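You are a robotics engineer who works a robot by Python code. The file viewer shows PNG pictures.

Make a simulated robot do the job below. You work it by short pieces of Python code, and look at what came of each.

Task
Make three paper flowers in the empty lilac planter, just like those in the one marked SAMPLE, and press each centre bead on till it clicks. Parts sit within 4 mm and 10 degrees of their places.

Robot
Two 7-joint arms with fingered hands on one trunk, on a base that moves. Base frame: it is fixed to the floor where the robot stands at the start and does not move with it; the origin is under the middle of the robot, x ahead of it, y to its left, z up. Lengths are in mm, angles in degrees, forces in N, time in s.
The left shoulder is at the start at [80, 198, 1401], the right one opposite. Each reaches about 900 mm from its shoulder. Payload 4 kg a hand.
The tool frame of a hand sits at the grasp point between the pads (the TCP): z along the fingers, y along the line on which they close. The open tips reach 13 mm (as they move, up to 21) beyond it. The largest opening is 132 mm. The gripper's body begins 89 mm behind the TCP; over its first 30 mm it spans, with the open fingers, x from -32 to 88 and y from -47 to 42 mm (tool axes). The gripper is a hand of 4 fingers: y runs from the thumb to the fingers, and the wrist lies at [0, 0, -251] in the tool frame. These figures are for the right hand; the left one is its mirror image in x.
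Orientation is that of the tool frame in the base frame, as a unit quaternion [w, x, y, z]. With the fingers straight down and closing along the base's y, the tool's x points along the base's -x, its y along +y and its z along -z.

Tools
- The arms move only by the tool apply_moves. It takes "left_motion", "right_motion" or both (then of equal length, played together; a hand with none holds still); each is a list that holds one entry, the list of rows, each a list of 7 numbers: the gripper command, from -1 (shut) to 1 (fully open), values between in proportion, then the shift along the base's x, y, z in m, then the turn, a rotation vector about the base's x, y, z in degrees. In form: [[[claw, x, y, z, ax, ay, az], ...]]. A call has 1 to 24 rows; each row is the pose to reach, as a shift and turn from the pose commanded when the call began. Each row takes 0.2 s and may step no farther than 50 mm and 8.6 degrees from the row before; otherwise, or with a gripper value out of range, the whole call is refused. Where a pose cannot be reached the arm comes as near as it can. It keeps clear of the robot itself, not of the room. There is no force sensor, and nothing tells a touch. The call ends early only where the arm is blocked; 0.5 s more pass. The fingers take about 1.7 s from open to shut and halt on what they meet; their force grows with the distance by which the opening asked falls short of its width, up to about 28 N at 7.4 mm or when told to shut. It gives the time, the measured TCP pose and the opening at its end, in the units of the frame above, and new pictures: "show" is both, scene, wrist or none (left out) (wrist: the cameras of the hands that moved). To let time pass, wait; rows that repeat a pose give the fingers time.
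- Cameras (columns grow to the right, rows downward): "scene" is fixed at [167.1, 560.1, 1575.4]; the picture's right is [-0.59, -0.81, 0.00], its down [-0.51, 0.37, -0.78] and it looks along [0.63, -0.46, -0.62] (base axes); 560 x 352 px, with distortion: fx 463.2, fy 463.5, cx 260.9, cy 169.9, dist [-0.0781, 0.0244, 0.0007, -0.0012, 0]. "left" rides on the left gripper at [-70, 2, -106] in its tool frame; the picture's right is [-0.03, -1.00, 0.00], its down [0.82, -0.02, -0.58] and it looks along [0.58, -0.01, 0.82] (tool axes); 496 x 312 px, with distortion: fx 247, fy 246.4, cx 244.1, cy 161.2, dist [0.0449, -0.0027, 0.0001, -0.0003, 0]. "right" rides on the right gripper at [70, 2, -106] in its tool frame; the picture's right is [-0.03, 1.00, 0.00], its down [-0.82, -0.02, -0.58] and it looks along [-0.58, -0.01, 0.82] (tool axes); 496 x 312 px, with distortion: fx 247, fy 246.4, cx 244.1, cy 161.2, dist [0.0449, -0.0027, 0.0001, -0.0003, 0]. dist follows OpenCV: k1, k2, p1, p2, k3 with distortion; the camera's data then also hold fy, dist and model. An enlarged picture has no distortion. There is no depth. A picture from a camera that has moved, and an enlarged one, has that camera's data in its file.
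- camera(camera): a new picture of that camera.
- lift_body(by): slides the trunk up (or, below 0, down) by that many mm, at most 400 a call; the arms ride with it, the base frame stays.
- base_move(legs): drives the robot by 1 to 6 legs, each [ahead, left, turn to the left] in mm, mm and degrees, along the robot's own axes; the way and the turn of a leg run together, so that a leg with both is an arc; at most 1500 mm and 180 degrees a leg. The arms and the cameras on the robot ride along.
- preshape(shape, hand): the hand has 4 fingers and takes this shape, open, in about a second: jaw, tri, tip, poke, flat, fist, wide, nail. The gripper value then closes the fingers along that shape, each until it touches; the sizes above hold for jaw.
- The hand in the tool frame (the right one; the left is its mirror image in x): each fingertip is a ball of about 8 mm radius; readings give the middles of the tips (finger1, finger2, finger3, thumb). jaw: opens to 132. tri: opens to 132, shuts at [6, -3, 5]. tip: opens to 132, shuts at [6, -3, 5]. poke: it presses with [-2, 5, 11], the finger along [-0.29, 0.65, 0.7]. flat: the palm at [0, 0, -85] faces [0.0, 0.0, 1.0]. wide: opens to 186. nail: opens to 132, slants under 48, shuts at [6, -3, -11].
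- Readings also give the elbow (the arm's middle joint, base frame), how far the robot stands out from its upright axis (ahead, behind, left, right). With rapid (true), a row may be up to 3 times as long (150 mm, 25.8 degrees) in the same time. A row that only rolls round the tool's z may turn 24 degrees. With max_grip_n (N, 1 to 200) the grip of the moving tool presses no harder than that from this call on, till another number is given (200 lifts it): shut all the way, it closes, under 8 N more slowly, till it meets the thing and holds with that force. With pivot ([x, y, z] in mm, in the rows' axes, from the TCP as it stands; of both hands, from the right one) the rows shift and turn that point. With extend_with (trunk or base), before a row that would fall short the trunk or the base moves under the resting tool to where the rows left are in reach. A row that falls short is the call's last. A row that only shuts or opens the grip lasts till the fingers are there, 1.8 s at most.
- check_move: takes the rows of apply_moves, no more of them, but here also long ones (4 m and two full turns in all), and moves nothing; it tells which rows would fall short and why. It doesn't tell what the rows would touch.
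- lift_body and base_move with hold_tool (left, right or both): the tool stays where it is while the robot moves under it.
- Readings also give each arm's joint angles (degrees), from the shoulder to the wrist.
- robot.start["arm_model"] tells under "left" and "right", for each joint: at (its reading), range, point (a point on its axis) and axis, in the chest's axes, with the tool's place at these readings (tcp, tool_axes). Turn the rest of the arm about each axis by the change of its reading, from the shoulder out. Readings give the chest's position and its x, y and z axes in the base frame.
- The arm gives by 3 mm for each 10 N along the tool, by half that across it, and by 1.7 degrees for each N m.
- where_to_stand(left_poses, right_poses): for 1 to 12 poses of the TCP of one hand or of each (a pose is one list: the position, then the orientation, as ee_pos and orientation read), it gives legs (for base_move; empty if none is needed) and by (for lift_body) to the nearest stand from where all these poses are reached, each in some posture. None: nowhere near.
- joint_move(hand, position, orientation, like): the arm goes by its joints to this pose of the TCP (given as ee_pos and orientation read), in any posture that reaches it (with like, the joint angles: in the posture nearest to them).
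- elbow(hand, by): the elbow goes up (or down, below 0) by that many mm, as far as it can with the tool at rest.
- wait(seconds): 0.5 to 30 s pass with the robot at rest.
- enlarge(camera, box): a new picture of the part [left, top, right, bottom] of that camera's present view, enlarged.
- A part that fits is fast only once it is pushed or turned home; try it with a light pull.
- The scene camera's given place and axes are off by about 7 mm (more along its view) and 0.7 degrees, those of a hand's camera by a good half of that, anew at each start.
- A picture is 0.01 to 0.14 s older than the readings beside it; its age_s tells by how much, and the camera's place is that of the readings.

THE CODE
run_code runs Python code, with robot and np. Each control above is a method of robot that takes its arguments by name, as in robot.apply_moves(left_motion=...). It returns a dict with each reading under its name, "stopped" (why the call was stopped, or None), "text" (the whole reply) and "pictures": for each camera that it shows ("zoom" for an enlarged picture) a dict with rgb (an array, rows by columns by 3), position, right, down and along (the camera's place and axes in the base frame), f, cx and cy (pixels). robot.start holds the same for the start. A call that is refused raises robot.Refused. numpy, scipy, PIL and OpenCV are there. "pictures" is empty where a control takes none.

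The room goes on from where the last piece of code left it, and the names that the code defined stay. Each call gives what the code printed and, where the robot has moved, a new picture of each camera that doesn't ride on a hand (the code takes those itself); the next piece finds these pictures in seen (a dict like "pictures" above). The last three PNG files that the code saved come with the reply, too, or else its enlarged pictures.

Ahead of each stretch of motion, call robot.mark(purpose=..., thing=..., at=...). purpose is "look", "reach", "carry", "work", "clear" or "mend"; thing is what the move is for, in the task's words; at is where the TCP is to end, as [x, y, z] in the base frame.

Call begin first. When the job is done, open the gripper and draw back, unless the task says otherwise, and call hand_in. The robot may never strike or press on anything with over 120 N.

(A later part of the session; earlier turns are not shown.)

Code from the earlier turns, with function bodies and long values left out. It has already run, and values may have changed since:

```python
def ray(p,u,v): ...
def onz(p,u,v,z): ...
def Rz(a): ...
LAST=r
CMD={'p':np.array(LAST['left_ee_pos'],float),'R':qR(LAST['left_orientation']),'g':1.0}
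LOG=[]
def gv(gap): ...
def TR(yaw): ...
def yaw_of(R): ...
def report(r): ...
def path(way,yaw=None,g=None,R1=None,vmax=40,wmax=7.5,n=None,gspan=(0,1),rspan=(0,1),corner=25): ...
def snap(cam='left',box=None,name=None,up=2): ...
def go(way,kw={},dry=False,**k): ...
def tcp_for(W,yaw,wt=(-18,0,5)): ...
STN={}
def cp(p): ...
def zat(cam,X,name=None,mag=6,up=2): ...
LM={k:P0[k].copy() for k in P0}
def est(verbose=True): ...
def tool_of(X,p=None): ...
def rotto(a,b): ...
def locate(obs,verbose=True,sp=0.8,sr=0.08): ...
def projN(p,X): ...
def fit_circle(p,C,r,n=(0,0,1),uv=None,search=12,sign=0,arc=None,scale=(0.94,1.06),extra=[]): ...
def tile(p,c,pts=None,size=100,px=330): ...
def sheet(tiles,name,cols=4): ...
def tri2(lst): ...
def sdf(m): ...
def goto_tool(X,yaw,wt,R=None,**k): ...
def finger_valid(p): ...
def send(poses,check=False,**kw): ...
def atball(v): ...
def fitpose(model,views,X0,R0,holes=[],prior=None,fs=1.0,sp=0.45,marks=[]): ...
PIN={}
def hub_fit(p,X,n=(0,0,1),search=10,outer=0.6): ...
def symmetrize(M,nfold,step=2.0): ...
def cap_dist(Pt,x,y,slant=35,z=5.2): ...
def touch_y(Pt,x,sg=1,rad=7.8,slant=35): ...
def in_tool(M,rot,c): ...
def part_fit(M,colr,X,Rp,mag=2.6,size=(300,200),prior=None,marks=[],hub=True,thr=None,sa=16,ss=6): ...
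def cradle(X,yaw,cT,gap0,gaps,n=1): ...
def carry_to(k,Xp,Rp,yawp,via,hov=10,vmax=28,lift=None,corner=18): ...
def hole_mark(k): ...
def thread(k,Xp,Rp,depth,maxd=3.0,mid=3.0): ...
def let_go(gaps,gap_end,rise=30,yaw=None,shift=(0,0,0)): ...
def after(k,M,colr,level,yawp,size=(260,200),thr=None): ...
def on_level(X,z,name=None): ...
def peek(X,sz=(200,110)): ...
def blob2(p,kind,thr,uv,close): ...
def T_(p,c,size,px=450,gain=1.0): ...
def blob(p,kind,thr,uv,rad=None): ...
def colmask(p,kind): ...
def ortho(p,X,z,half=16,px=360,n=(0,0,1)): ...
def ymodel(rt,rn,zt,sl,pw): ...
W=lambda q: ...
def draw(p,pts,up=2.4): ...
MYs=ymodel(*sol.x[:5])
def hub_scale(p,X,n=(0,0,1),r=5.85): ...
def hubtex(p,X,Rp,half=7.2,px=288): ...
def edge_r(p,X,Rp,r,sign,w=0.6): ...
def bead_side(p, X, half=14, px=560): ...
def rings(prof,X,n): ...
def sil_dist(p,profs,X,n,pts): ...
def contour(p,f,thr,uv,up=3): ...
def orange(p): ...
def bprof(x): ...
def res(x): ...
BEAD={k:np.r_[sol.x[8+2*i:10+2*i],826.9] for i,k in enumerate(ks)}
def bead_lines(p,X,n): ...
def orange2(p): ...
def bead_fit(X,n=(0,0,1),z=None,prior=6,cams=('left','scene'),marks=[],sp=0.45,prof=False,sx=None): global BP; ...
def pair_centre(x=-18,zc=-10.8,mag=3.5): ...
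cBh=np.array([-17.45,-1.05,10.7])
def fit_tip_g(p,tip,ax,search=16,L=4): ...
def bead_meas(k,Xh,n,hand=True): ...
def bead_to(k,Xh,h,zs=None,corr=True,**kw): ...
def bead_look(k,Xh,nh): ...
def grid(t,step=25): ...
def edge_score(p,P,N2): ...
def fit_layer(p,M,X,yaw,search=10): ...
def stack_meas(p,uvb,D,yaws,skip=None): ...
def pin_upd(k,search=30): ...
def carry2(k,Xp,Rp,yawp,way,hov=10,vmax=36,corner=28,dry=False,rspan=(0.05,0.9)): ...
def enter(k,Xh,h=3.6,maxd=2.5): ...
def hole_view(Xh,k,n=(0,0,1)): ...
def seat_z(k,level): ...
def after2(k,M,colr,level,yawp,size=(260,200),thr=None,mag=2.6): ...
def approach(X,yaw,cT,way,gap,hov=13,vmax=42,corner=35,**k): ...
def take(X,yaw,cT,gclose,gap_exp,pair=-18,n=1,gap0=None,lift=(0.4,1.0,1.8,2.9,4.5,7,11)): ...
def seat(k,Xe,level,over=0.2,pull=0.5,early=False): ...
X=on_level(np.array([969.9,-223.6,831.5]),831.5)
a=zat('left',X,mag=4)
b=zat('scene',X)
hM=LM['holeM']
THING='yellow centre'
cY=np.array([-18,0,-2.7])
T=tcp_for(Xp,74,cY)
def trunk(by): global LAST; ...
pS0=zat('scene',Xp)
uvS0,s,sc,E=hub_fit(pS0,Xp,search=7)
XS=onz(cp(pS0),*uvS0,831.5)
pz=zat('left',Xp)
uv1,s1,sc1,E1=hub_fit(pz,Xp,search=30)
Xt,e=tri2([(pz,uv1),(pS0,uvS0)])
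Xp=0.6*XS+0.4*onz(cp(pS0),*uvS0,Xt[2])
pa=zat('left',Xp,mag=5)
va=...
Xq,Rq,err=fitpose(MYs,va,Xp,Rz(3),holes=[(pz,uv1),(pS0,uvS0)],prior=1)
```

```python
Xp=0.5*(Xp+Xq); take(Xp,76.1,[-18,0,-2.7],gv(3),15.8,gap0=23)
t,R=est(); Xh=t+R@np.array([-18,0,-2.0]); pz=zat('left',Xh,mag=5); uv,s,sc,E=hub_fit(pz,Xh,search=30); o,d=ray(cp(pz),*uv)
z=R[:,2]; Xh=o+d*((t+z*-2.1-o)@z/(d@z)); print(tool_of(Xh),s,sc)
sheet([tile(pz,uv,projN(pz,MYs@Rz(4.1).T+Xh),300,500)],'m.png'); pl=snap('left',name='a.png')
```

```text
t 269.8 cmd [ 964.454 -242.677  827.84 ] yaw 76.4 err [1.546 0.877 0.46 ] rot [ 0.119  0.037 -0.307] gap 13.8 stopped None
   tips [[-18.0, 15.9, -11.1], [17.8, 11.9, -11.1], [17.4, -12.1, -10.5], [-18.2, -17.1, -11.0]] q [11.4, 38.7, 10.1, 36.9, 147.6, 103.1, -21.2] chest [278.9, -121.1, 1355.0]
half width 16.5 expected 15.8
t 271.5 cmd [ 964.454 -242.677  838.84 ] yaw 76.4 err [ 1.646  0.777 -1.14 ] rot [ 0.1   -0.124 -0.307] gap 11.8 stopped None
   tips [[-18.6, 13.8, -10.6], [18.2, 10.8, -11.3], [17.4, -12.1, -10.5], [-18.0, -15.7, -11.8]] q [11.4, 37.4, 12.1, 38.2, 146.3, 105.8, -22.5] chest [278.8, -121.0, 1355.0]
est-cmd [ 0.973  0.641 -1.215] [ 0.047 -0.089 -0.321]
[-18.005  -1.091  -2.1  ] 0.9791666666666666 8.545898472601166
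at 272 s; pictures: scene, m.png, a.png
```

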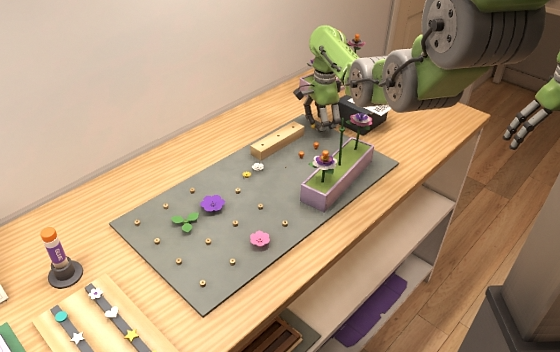

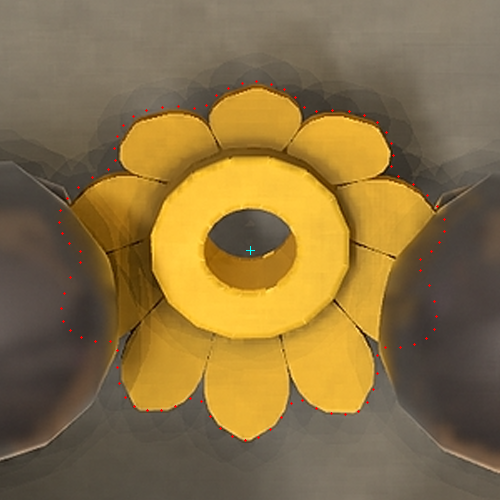

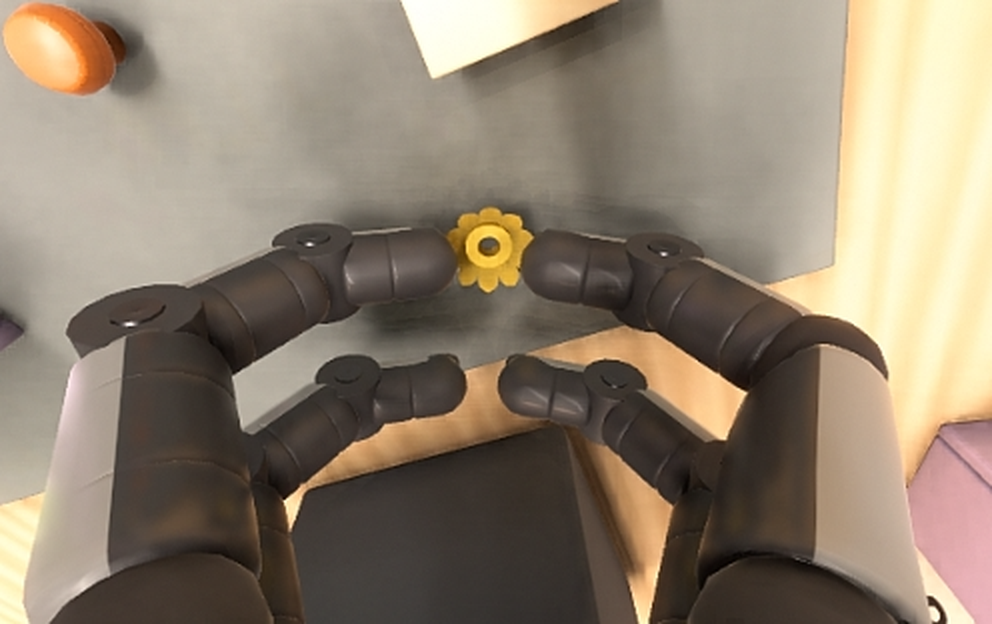

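```python
cT=tool_of(Xh); RT=R.T@Rz(4.1)
trunk(70); t,R=est(); tl=pin_upd('R')
Xh,Rh=carry2('R',t+R@cT,R@RT,49.2,[(925,-235,-8),(850,-222,8)],vmax=34,hov=11,rspan=(0.1,0.85))
sheet(tl+pin_upd('R',search=8),'m2.png')
Xh,Rh=part_fit(MYs,'yellow',Xh,Rh,mag=5,size=(260,110),prior=4,sa=22,ss=8); print(Xh-PIN['R'][2])
```

```text
t 272.9 cmd [ 964.454 -242.677  908.84 ] yaw 76.4 err [ 2.546  1.277 -0.64 ] rot [ 0.1   -0.124 -0.307] gap 11.9 stopped None
   tips [[-18.6, 13.8, -10.6], [18.2, 10.8, -11.3], [17.4, -12.1, -10.5], [-18.8, -16.4, -10.1]] q [11.4, 36.0, 15.7, 36.1, 146.1, 106.2, -22.7] chest [279.9, -121.3, 1420.4]
[686.8, -113.0, 1211.2] None
est-cmd [ 1.835  0.804 -1.129] [ 0.001 -0.024 -0.368]
pin R green [ -2.155  -2.83  103.547] score 7.1 | edges [ -2.178  -2.865 103.545] 5.8
T [ 796.958 -218.334  990.057] yaw 121.2
t 275.5 cmd [ 796.958 -218.334  990.057] yaw 121.2 err [ 0.942 -0.166  0.243] rot [ 0.121 -0.171 -0.167] gap 11.9 stopped None
   tips [[-18.6, 13.8, -10.6], [18.2, 10.8, -11.3], [17.4, -12.1, -10.5], [-18.8, -16.4, -10.1]] q [4.3, -11.1, 51.8, 73.3, 117.0, 150.8, 0.3] chest [278.2, -119.4, 1420.6]
pin R green [ -2.209  -2.774 103.547] score 7.2 | edges [ -2.092  -3.013 103.543] 4.2
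part [ 790.853 -203.429  991.057] tilt 1.1 n [0.013 0.014] yaw 49.1 err 0.30 | tool [-16.983  -1.207  -0.211] n [-0.007 -0.027] | est-cmd [ 1.571 -0.292  0.752]
[ 2.202 -0.904  9.832]
at 275 s; pictures: scene, m2.png, m.png
```

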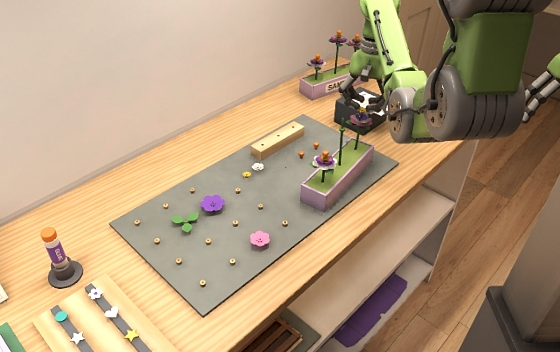

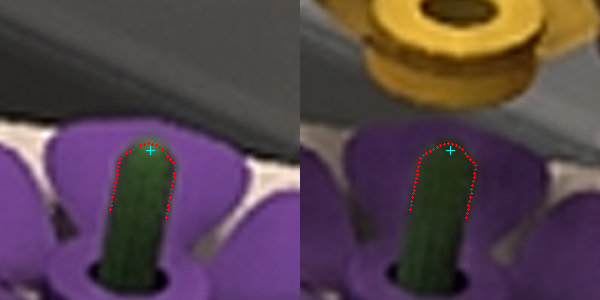

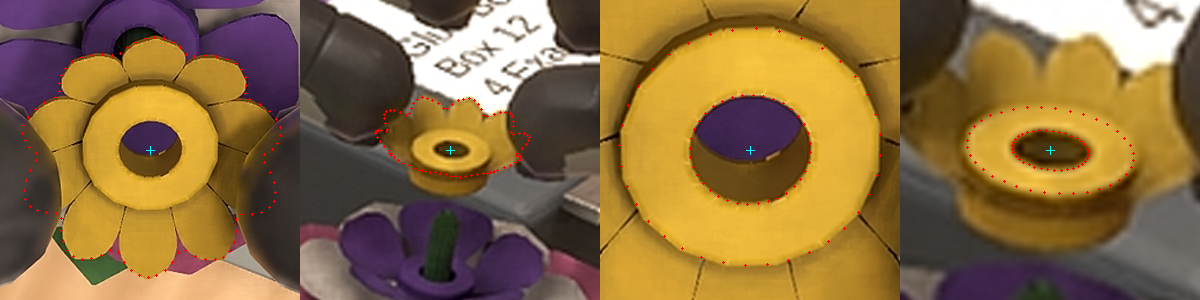

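```python
def lower_mark(k,level,Xguess=None):
    col,ax,tip=PIN[k]; X=tip-ax*(tip[2]-seat_z(k,level)) if Xguess is None else Xguess
    pS=zat('scene',X); uvS,s,sc,E=fit_circle(pS,X,5.8,n=ax,search=5,scale=(0.98,1.02)); Xs=onz(cp(pS),*uvS,X[2])
    pa=zat('left',Xs); uv,s2,sc2,E2=fit_circle(pa,Xs,5.8,n=ax,search=22,scale=(0.985,1.015),arc=(170,370))
    print('lower hub',Xs,Xs-X,sc,'hand',uv-projN(pa,Xs)[0],sc2); sheet([tile(pS,uvS,E,60,400),tile(pa,uv,E2,200,400)],'m2.png'); return (pa,Xs,uv)
STN.pop(('left',len(LOG)-1),None); mk=lower_mark('R',4)
Xh,Rh=part_fit(MYs,'yellow',Xh,Rh,mag=5,size=(260,110),prior=4,sa=22,ss=8,marks=[mk]); print(Xh-PIN['R'][2])
```

```text
lower hub [ 788.623 -202.16   970.886] [-0.211  0.102  0.   ] 3.3352832444250233 hand [ 1.167 11.767] 4.118802288793181
part [ 788.952 -201.465  992.719] tilt 1.5 n [ 0.019 -0.018] yaw 49.5 err 0.30 | tool [-17.949  -1.155  -2.067] n [ 0.023 -0.016] | est-cmd [0.222 0.88  0.557]
[ 0.301  1.059 11.495]
at 275 s; pictures: m2.png, m.png
```

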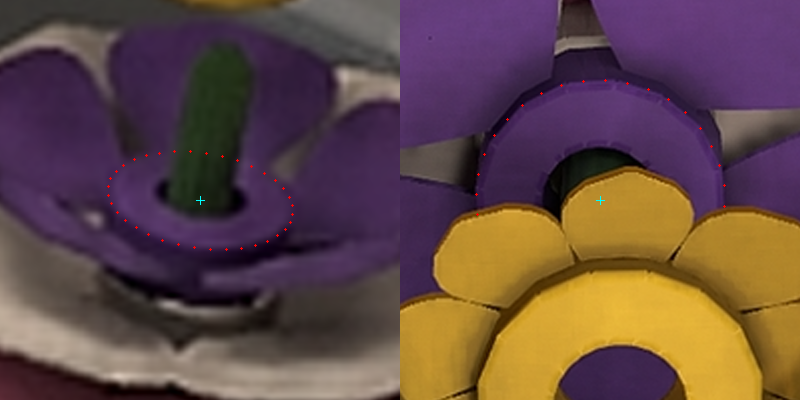

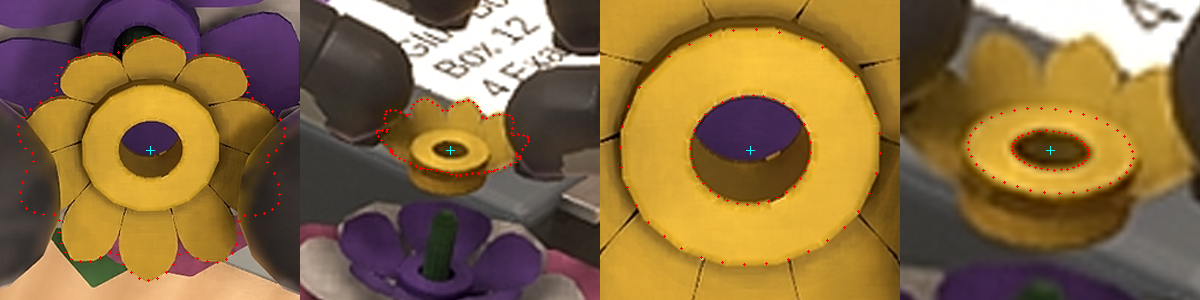

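```python
Xe=enter('R',Xh+[0.15,-0.2,-0.1],3.2); hole_view(Xe,'R')
```

```text
t 276.3 cmd [ 796.507 -219.193  981.862] yaw 121.2 err [ 0.293  0.993 -0.962] rot [ 0.233  0.029 -0.266] gap 11.9 stopped None
   tips [[-18.6, 13.8, -10.6], [18.2, 10.8, -11.3], [17.4, -12.1, -10.5], [-18.8, -16.4, -10.1]] q [4.2, -10.3, 49.4, 73.9, 118.6, 149.0, 1.8] chest [278.3, -119.5, 1420.6]
est-cmd [ 0.92   1.153 -1.098] [ 0.07  -0.225 -0.256]
at 276 s; pictures: scene, m3.png
```

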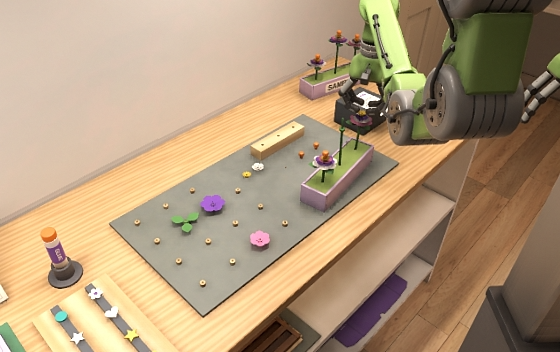

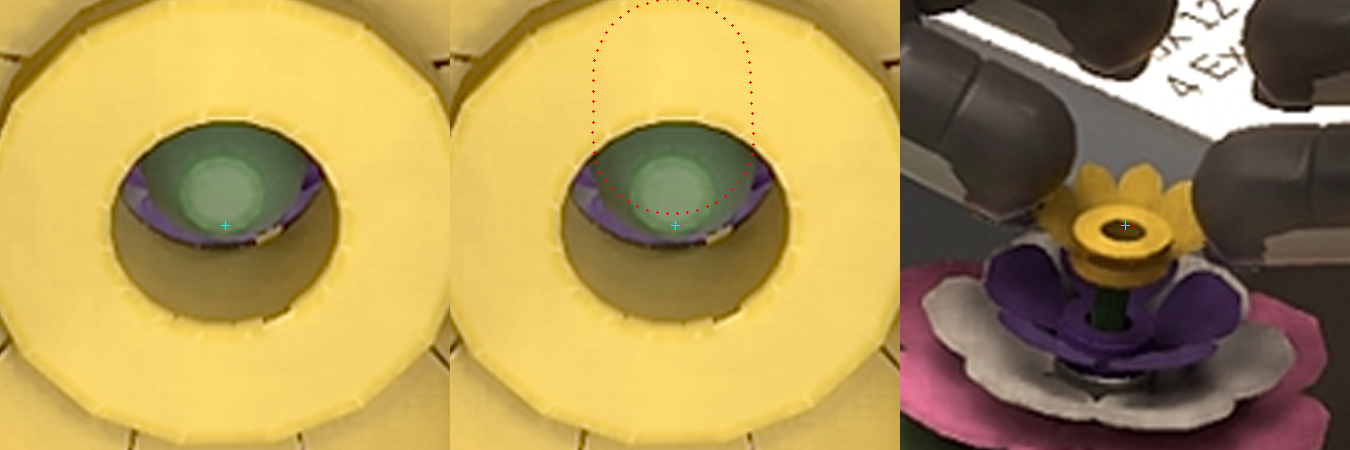

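```python
Xs=seat('R',Xe+[-0.2,0.3,-0.3],5,over=-0.4)
let_go([18,24],22,rise=30)
PIN['R']=(LM['holeR']+[0,0,74],np.array([0,0,1.]),LM['holeR']+[0,0,103.6])
X_,R_=after2('R',MYs,'yellow',5,49,size=(260,130),mag=4)
pl=snap('left',name='a.png')
```

```text
t 277.2 cmd [ 799.121 -216.098  973.469] yaw 121.2 err [ 0.879 -0.002 -0.769] rot [ 0.233  0.029 -0.266] gap 11.9 stopped None
   tips [[-18.6, 13.8, -10.6], [18.2, 10.8, -11.3], [17.4, -12.1, -10.5], [-18.8, -16.4, -10.1]] q [4.8, -9.4, 47.2, 74.4, 120.3, 146.9, 3.0] chest [278.3, -119.5, 1420.6]
t 279.6 cmd [ 799.121 -216.098 1003.469] yaw 121.2 err [0.479 0.198 0.631] rot [ 0.077 -0.015 -0.266] gap 22.5 stopped None
   tips [[-18.6, 19.3, -10.9], [18.6, 19.7, -10.5], [18.6, -19.0, -11.2], [-18.0, -17.9, -9.9]] q [4.8, -11.8, 55.5, 71.4, 114.4, 154.0, -3.0] chest [278.2, -119.5, 1420.6]
pin R green [  0.645   0.085 103.598] score 6.9 | edges [  0.705  -0.093 103.598] 6.9
hand pin [-5.767  5.667] 7.1
part [ 791.885 -200.128  974.863] tilt 1.7 n [-0.013 -0.027] yaw 49.1 err 0.51 | tool [-16.647  -0.919  30.557] n [0.013 0.018] | est-cmd [0.391 1.028 1.895]
seat dz -0.5 off axis [ 0.475 -0.528 -0.003]
at 280 s; pictures: scene, m2.png, m.png, a.png
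```

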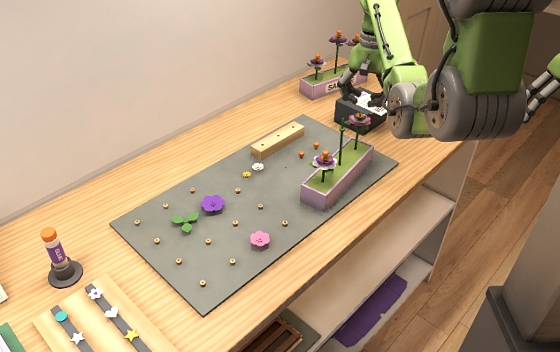

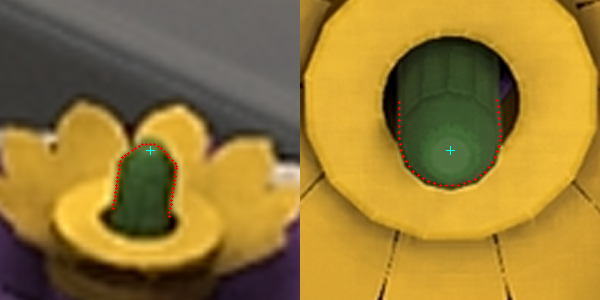

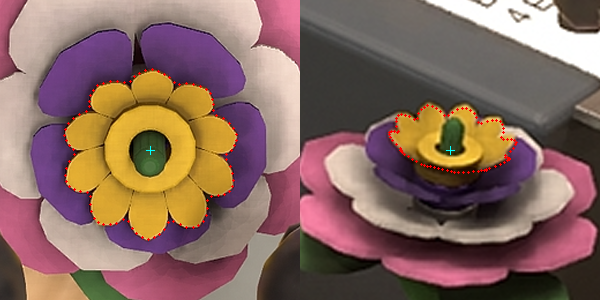

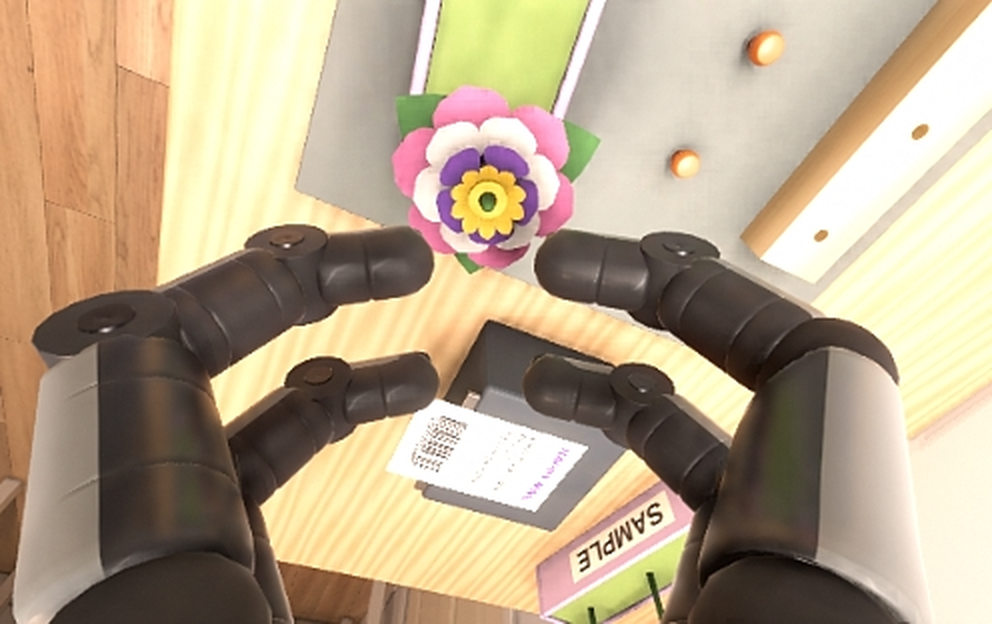

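```python
THING='centre bead'; Xb=BEAD['b3'].copy(); cB=np.array([-18,0,10.4])
T=tcp_for(Xb,108,cB); robot.mark(purpose='reach',thing=THING,at=[float(a) for a in T])
go([[885,-194,1003],T+[0,0,100],T+[0,0,13]],yaw=108,g=gv(21),vmax=36,corner=30)
Xb,nb=bead_fit(Xb,z=826.9,prior=0.5); yc=pair_centre(-18); pl=snap('left',name='a.png')
```

```text
t 282.0 cmd [ 908.182 -187.309  850.3  ] yaw 108.0 err [1.318 1.609 0.6  ] rot [ 0.16   0.025 -0.181] gap 21.1 stopped None
   tips [[-17.7, 18.0, -11.2], [17.9, 17.8, -10.7], [18.6, -19.0, -11.2], [-18.0, -17.9, -9.9]] q [14.6, 17.6, 19.7, 50.8, 145.9, 106.8, 5.6] chest [277.6, -120.3, 1421.3]
bead [ 902.478 -169.97   826.987] tilt 0.3 [-0.004 -0.003] | tool [-19.088   1.599  23.511] [-0.002  0.003] | est-cmd [ 1.652 -0.421  0.142] res [0.37, 0.18]
pair [np.float64(18.532406374703818), np.float64(-19.202669297980346)] centre -0.3351314616382641
at 282 s; pictures: scene, m.png, a.png
```

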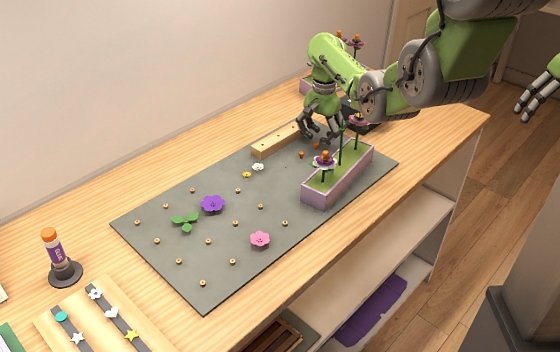

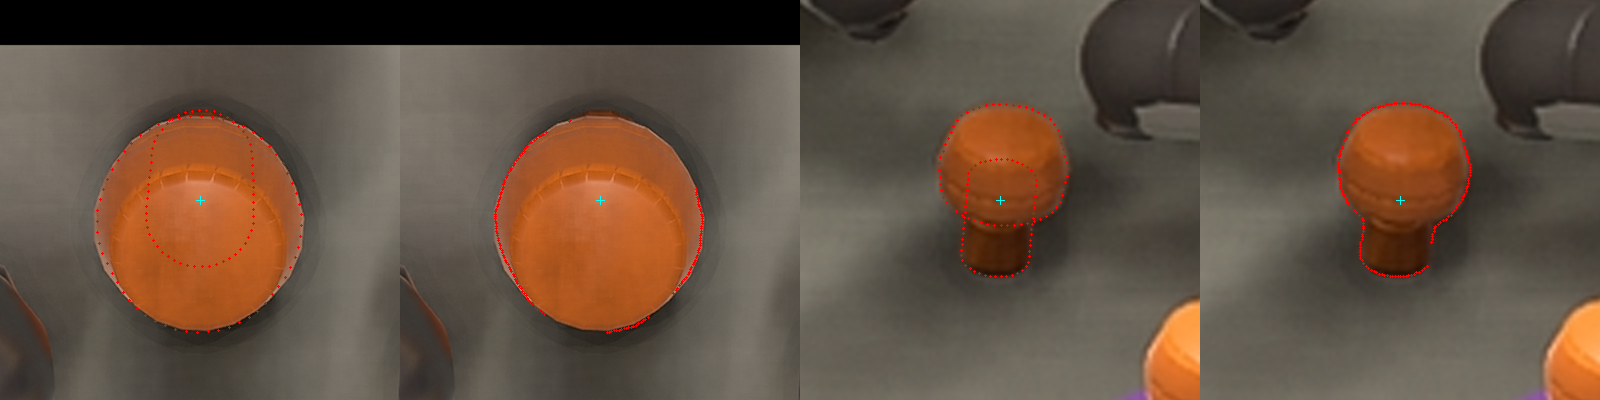

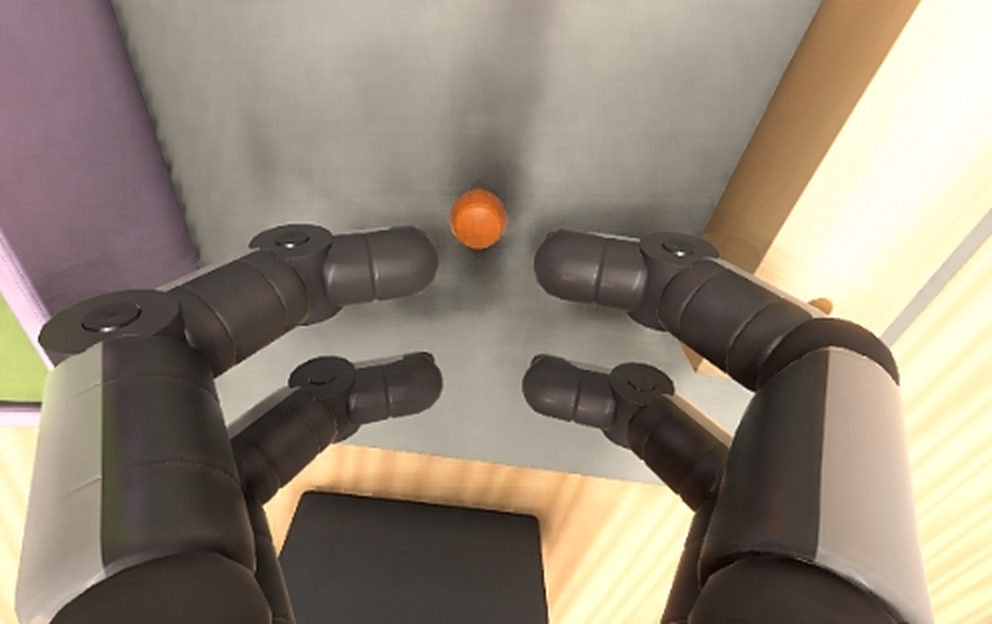

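```python
take(Xb,108,[-17.8,-0.5,10.4],-1.0,12.6,n=2,gap0=17,lift=(0.7,2,4,7.5,12))
t,R=est(); Xq,nq=bead_fit(t+R@cBh); sheet(pin_upd('R'),'m2.png')
```

```text
t 284.0 cmd [ 905.851 -186.632  837.245] yaw 108.1 err [1.249 0.232 0.555] rot [-0.006  0.237 -0.309] gap 5.2 stopped None
   tips [[-18.0, 11.7, -10.7], [17.4, 6.7, -9.4], [17.8, -7.1, -10.1], [-17.8, -13.0, -10.9]] q [14.8, 18.4, 17.8, 49.6, 147.8, 103.8, 6.8] chest [277.8, -120.3, 1421.3]
half width 12.35 expected 12.6
t 285.7 cmd [ 905.851 -186.632  849.245] yaw 108.1 err [ 1.149 -0.868 -0.545] rot [-0.166  0.212 -0.308] gap 4.6 stopped None
   tips [[-18.2, 11.9, -9.7], [18.1, 7.1, -10.9], [17.6, -7.7, -10.5], [-17.8, -13.0, -10.9]] q [14.8, 16.9, 19.9, 51.3, 146.3, 106.9, 5.4] chest [277.6, -120.3, 1421.3]
est-cmd [ 1.087 -0.636  0.112] [-0.062  0.175 -0.316]
bead [ 902.618 -169.841  838.392] tilt 1.2 [-0.021  0.001] | tool [-17.593  -0.982  10.667] [-0.004  0.025] | est-cmd [ 1.256 -0.209 -0.125] res [0.62, 0.13]
pin R green [  2.048  -1.722 103.57 ] score 6.5 | edges [  1.96   -1.573 103.573] 6.7
at 286 s; pictures: scene, m.png, m2.png
```

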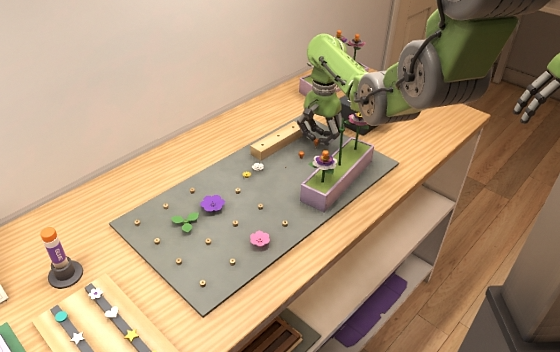

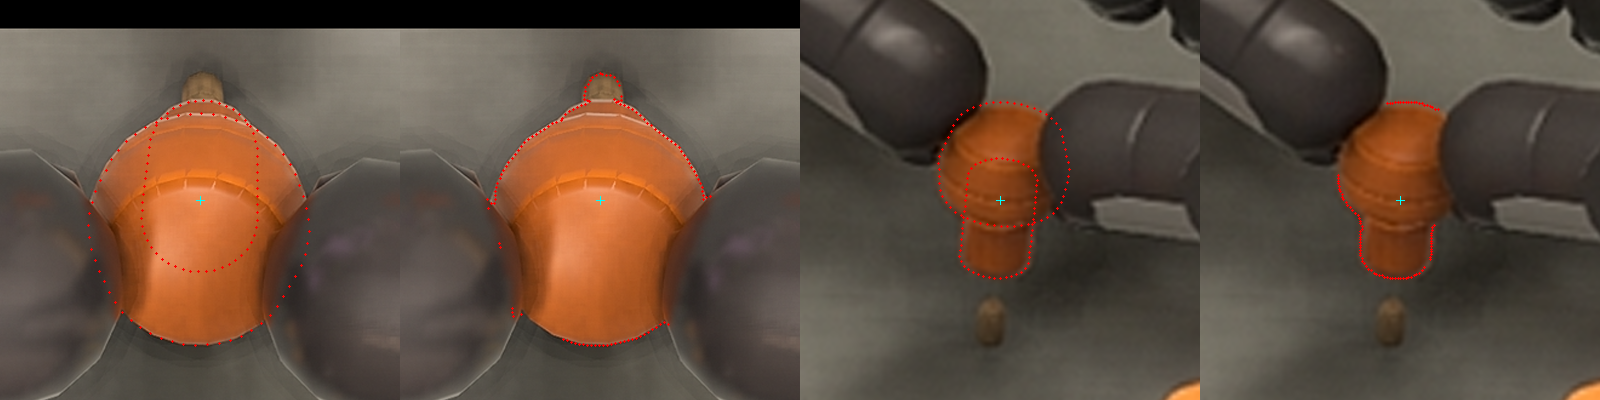

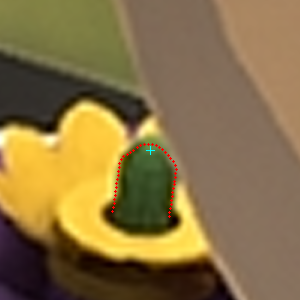

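```python
def bead_meas(k,Xh,n):
    STN.pop(('left',len(LOG)-1),None)
    tl=pin_upd(k,search=10); col,ax,tip=PIN[k]
    pa=zat('left',tip); uv,sc,E=fit_tip_g(pa,tip,ax,search=22); marks=[(pa,tip,uv)]; tl.append(tile(pa,uv,E,120,300)); print('hand pin',uv-projN(pa,tip)[0],sc)
    sheet(tl,'m2.png')
    X,n=bead_fit(Xh,n,marks=marks,sp=0.6,prior=2); print('base - tip',X-tip); return X,n
nq=nq*0.6+np.array([0,0,0.4]); nq/=np.linalg.norm(nq)
Xh,Rh=carry2('R',Xq,rotto([0,0,1],nq),8,[(900,-190,-45),(862,-204,6)],hov=14,vmax=32,corner=22)
Xh,nh=bead_meas('R',Xh,Rh[:,2])
```

```text
T [ 799.65  -217.28  1005.917] yaw 115.8
t 288.4 cmd [ 799.65  -217.28  1005.917] yaw 115.8 err [ 2.25   0.18  -1.117] rot [ 0.131 -0.228 -0.334] gap 0.0 stopped None
   tips [[-18.0, 6.6, -10.9], [18.2, 5.9, -9.6], [18.1, -6.4, -10.3], [-18.2, -6.3, -10.9]] q [5.3, -12.2, 57.4, 68.5, 117.7, 151.3, -6.2] chest [278.9, -120.7, 1426.3]
pin R green [  2.086  -1.934 103.566] score 7.0 | edges [  2.062  -1.967 103.566] 5.7
hand pin [ 4.5 -2. ] 7.030747454555756
bead [ 784.898 -175.018 1046.273] tilt 1.4 [0.007 0.023] | tool [-45.416  -2.812 -41.131] [-0.02  -0.004] | est-cmd [ 1.706 -0.108 -0.828] res [35.97, 224.68]
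base - tip [-7.907 26.461 65.026]
at 288 s; pictures: scene, m2.png, m.png
```

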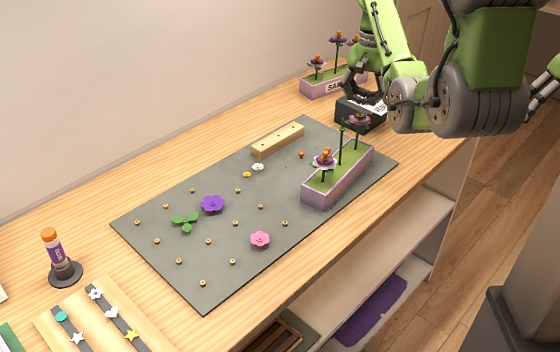

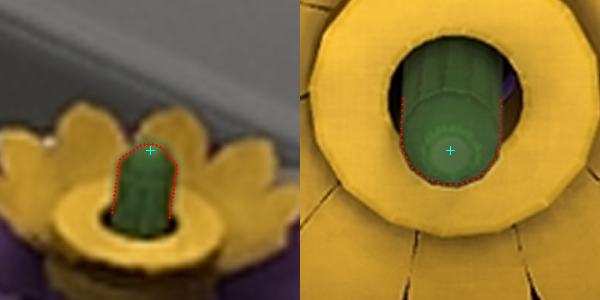

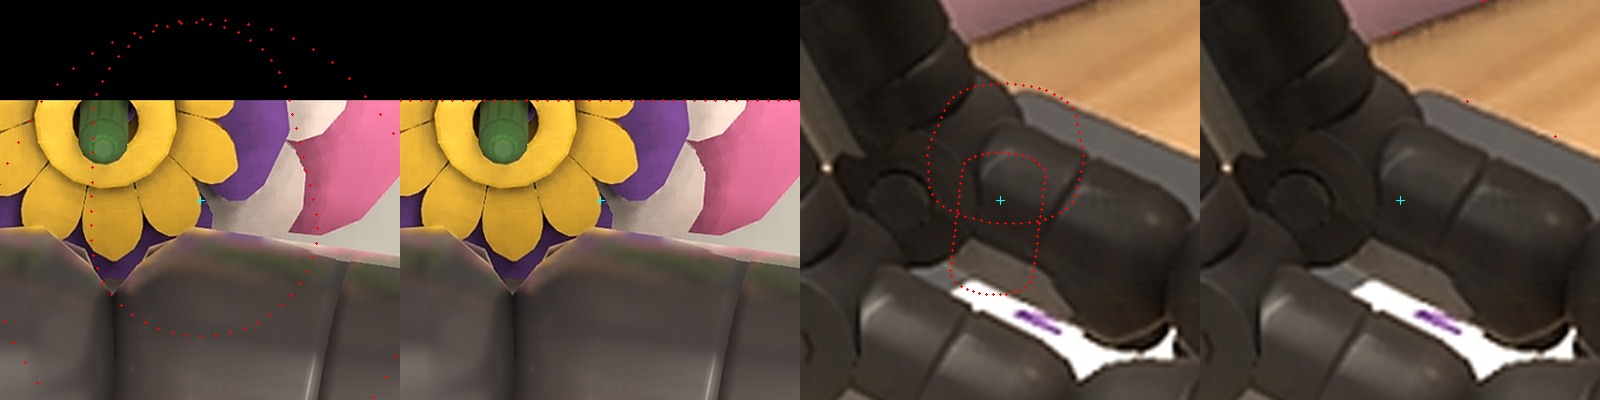

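```python
pl=snap('left',name='a.png'); z1=snap('scene',[240,110,400,210],'b.png',2); z2=snap('scene',None,'m.png',2)
```

```text
at 288 s; pictures: a.png, b.png, m.png
```

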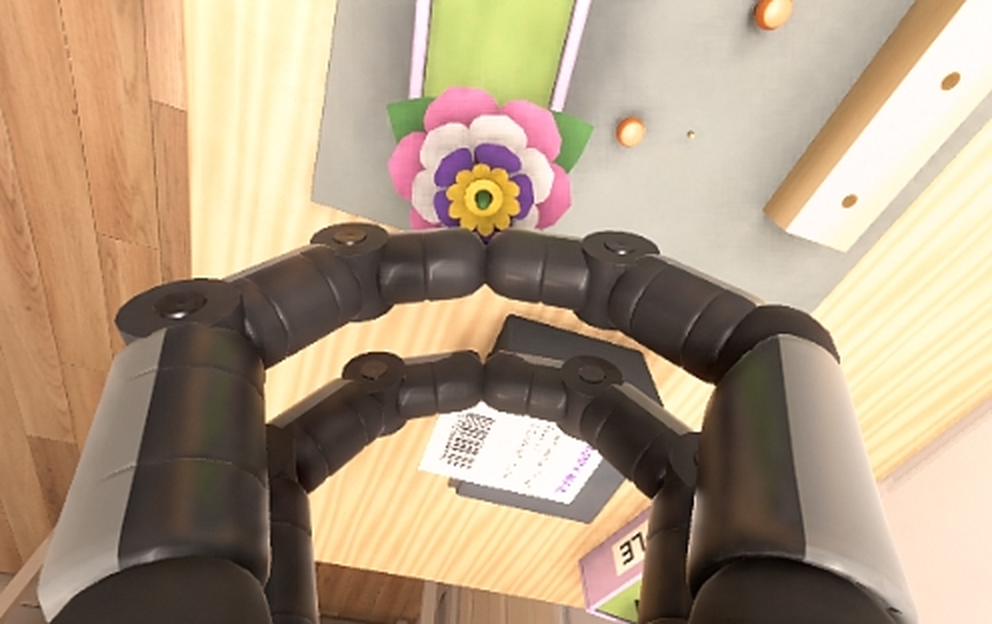

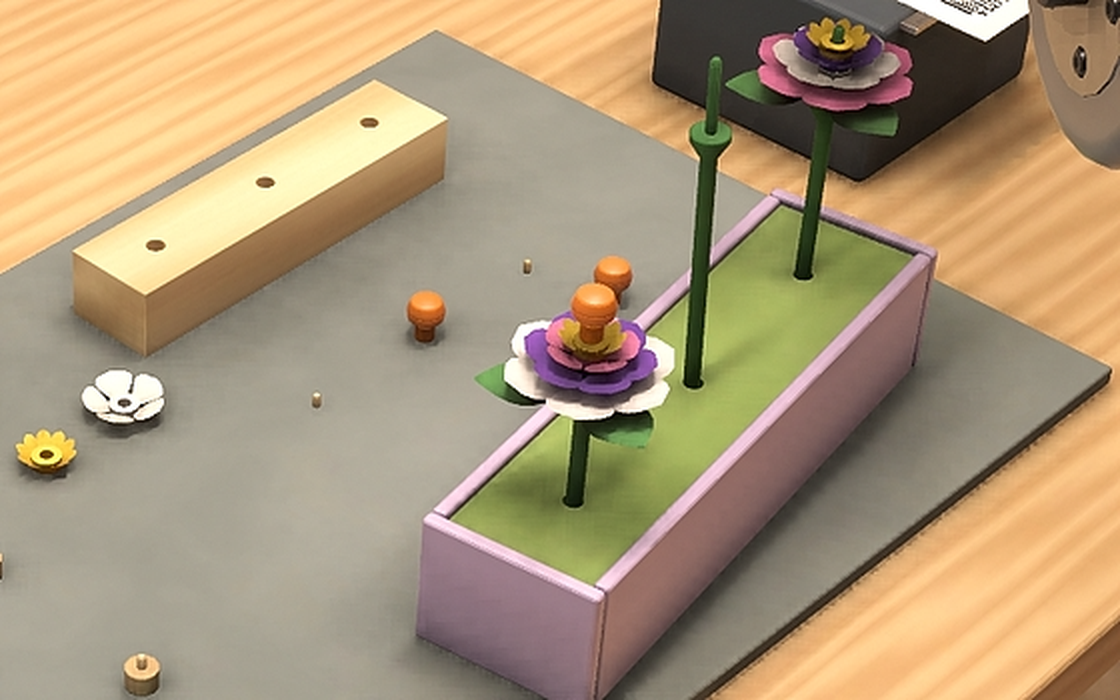

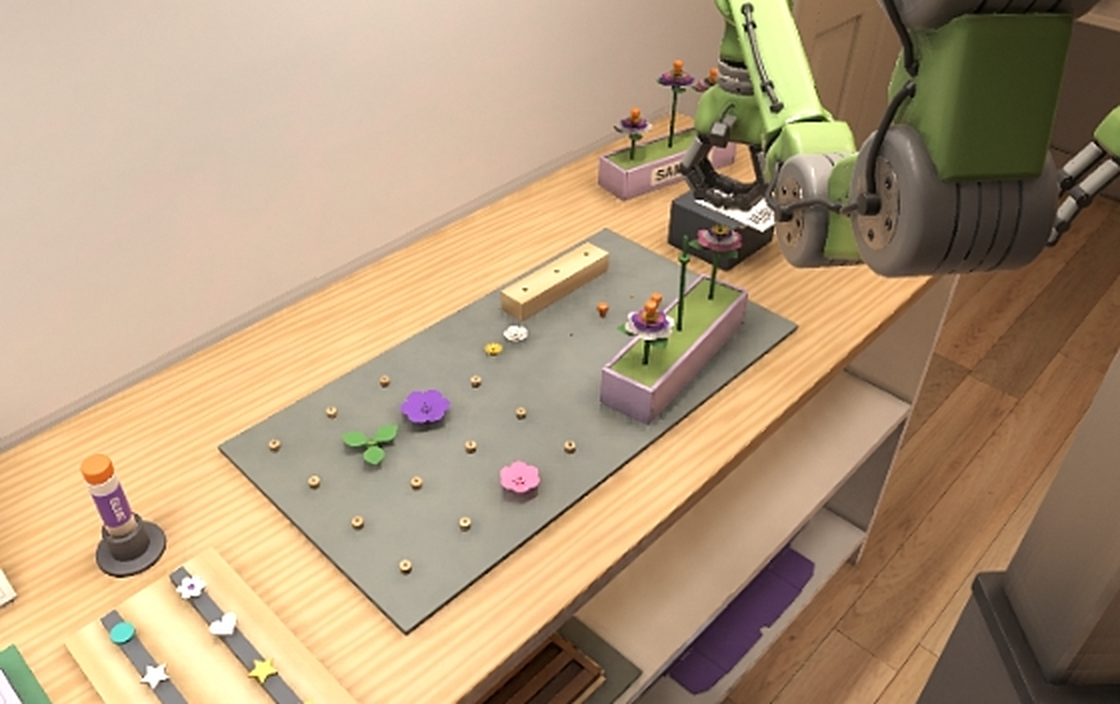

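```python
STN.pop(('left',len(LOG)-1),None)
X0=onz(cp(pl),630/2-0.25,131/2-0.25,840); X0[2]=826.9; print(X0)
col,ax,tip=PIN['R']; pa=zat('left',tip); uv,sc,E=fit_tip_g(pa,tip,ax,search=22)
Xf,nf=bead_fit(X0,z=826.9,prior=3,marks=[(pa,tip,uv)])
u=(LM['holeL']-LM['holeR']); u/=np.linalg.norm(u); w=np.array([u[1],-u[0],0]); print('across',(Xf-LM['holeR'])@w,'along',(Xf-LM['holeR'])@u)
for k in ['plcorner_bot','plcorner_top']: print(k,LM[k],(LM[k]-LM['holeR'])@w,(LM[k]-LM['holeR'])@u)
```

```text
[ 866.758 -181.14   826.9  ]
bead [ 868.207 -182.309  826.99 ] tilt 2.4 [-0.033  0.025] | tool [ -2.761 -77.531 177.18 ] [-0.039  0.032] | est-cmd [ 1.849 -0.181 -0.809] res [0.21, 8.12]
across 79.18322624529002 along -5.064802337082958
plcorner_bot [701.577 -13.652 828.444] -33.62228048182228 203.4639187008274
plcorner_top [772.029   6.843 876.11 ] 39.750329278423116 203.35474487176714
at 288 s; pictures: m.png
```

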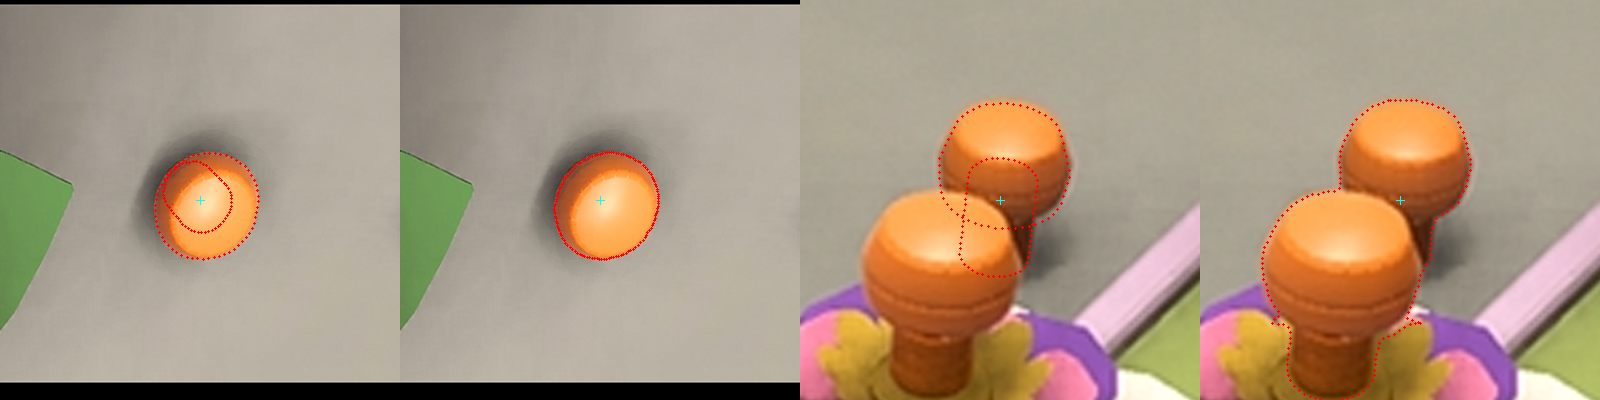

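```python
Xb=np.array([868.2,-182.2,826.9]); cB2=np.array([18,0,3.6]); T=tcp_for(Xb,19.5,cB2); print(T)
way=[[872,-182,1008],T+[0,0,150],T+[0,0,20]]
go(way,yaw=19.5,g=gv(23),vmax=36,corner=25,rspan=(0,0.66),wmax=8.4,dry=True); print(send([(T+[0,0,100],TR(60),-0.6),(T,TR(19.5),-0.6)],check=True)['text'].split('\n')[0])
ps=path(way,yaw=19.5,g=gv(23),vmax=36,corner=25,rspan=(0,0.66),wmax=8.4); print([(p.round().tolist(),round(yaw_of(R_))) for p,R_,g in ps][::2])
```

```text
[ 885.168 -176.191  830.5  ]
24 every row is in reach
every row is in reach
[([801.0, -217.0, 1006.0], 115), ([809.0, -213.0, 1006.0], 107), ([825.0, -205.0, 1007.0], 91), ([848.0, -194.0, 1007.0], 75), ([869.0, -184.0, 1002.0], 59), ([882.0, -178.0, 984.0], 43), ([885.0, -176.0, 958.0], 28), ([885.0, -176.0, 931.0], 20), ([885.0, -176.0, 904.0], 19), ([885.0, -176.0, 878.0], 19), ([885.0, -176.0, 861.0], 19), ([885.0, -176.0, 852.0], 19)]
at 288 s; pictures: scene
```

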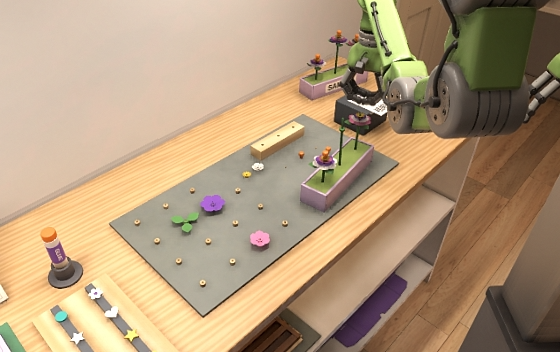

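```python
robot.mark(purpose='mend',thing=THING,at=[float(a) for a in T])
go(way,yaw=19.5,g=gv(23),vmax=36,corner=25,rspan=(0,0.66),wmax=8.4)
pl=snap('left',name='a.png'); z1=snap('scene',[260,90,400,178],'b.png',2)
Xb2,nb=bead_fit(Xb,z=826.9,prior=0.3,cams=('left',),sx=0.5); yc=pair_centre(18)
```

```text
t 293.5 cmd [ 885.168 -176.191  850.5  ] yaw 19.5 err [1.632 0.891 0.2  ] rot [-0.039  0.226  0.084] gap 21.6 stopped None
   tips [[-18.2, 18.3, -11.3], [18.0, 19.0, -11.0], [17.8, -19.2, -10.6], [-18.7, -18.9, -10.8]] q [15.0, 5.5, 37.8, 42.4, 147.8, 103.5, -81.6] chest [279.1, -120.5, 1426.3]
bead [ 867.72  -181.986  826.895] tilt 0.0 [-0.001 -0.   ] | tool [20.542  0.986 23.604] [ 0.003 -0.002] | est-cmd [ 2.277  0.238 -0.054] res [0.31]
pair [np.float64(19.490325700046128), np.float64(-19.276771521537075)] centre 0.10677708925452656
at 294 s; pictures: scene, a.png, b.png, m.png
```

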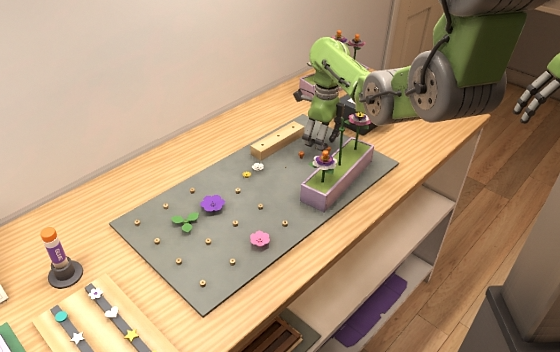

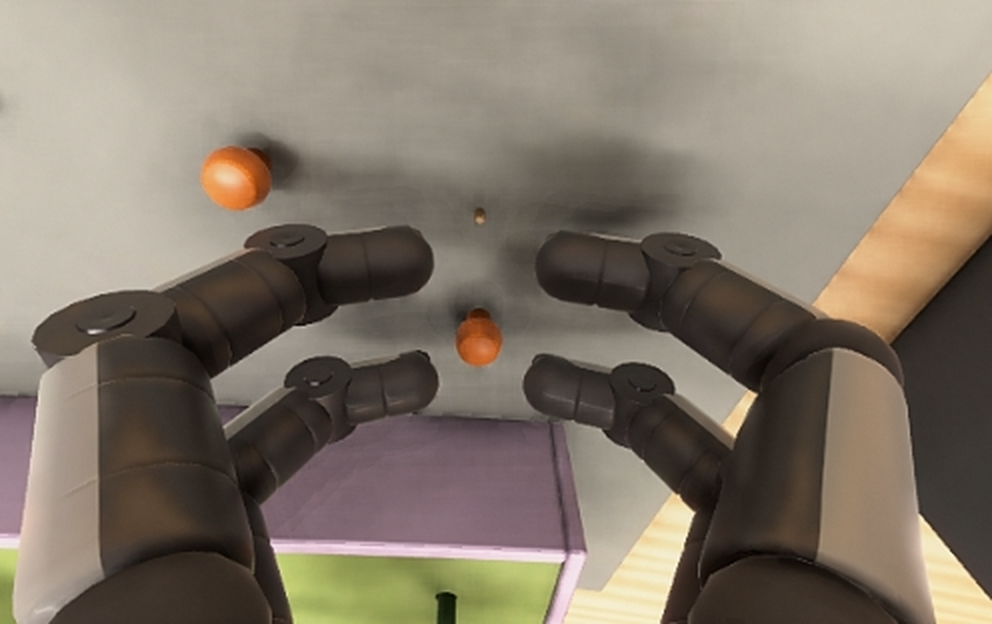

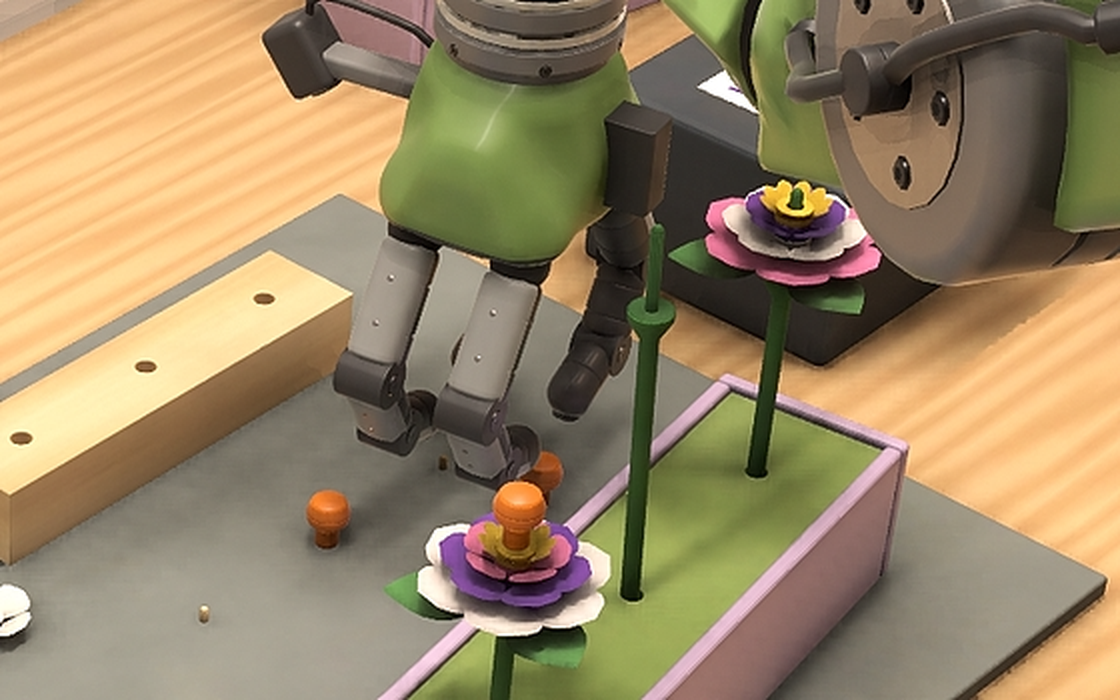

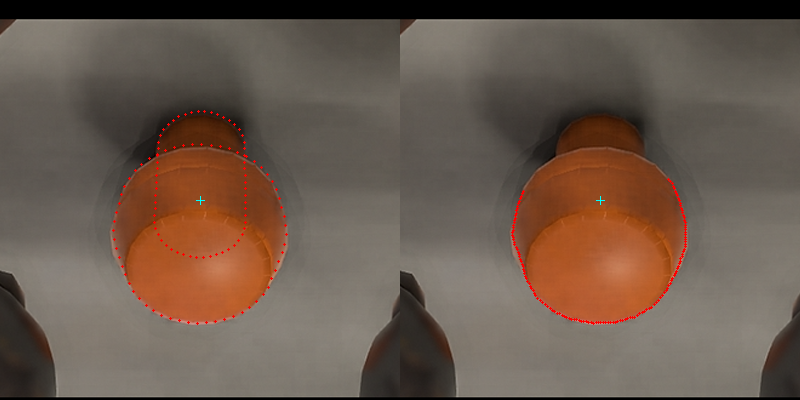

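```python
T,R1=goto_tool(Xb2,19.5,[18.0,0.1,3.3]); print(T)
r=send(path([T+[0,0,9],T],R1=R1,vmax=7,corner=3,g=gv(20))+[(T,R1,gv(7))],max_grip_n=2)
t,R=est(); Xq,nq=bead_fit(Xb2,z=826.9,prior=3,cams=('left',),sx=1.0); pl=snap('left',name='a.png')
```

```text
[ 882.443 -176.31   830.25 ]
t 299.8 cmd [ 882.443 -176.31   830.25 ] yaw 19.4 err [0.557 1.31  0.25 ] rot [ 0.07   0.147 -0.154] gap 11.6 stopped None
   tips [[-18.3, 12.3, -11.7], [16.9, 13.6, -10.9], [18.7, -13.9, -9.8], [-17.8, -14.8, -10.9]] q [14.7, 6.9, 34.5, 41.3, 149.2, 99.4, -79.8] chest [279.1, -120.5, 1426.3]
est-cmd [0.866 1.245 0.09 ] [ 0.114  0.103 -0.236]
bead [ 866.667 -181.499  826.906] tilt 1.7 [0.019 0.022] | tool [18.006 -0.471  3.271] [-0.026  0.019] | est-cmd [ 1.079  1.146 -0.041] res [1.29]
at 300 s; pictures: scene, m.png, a.png
```

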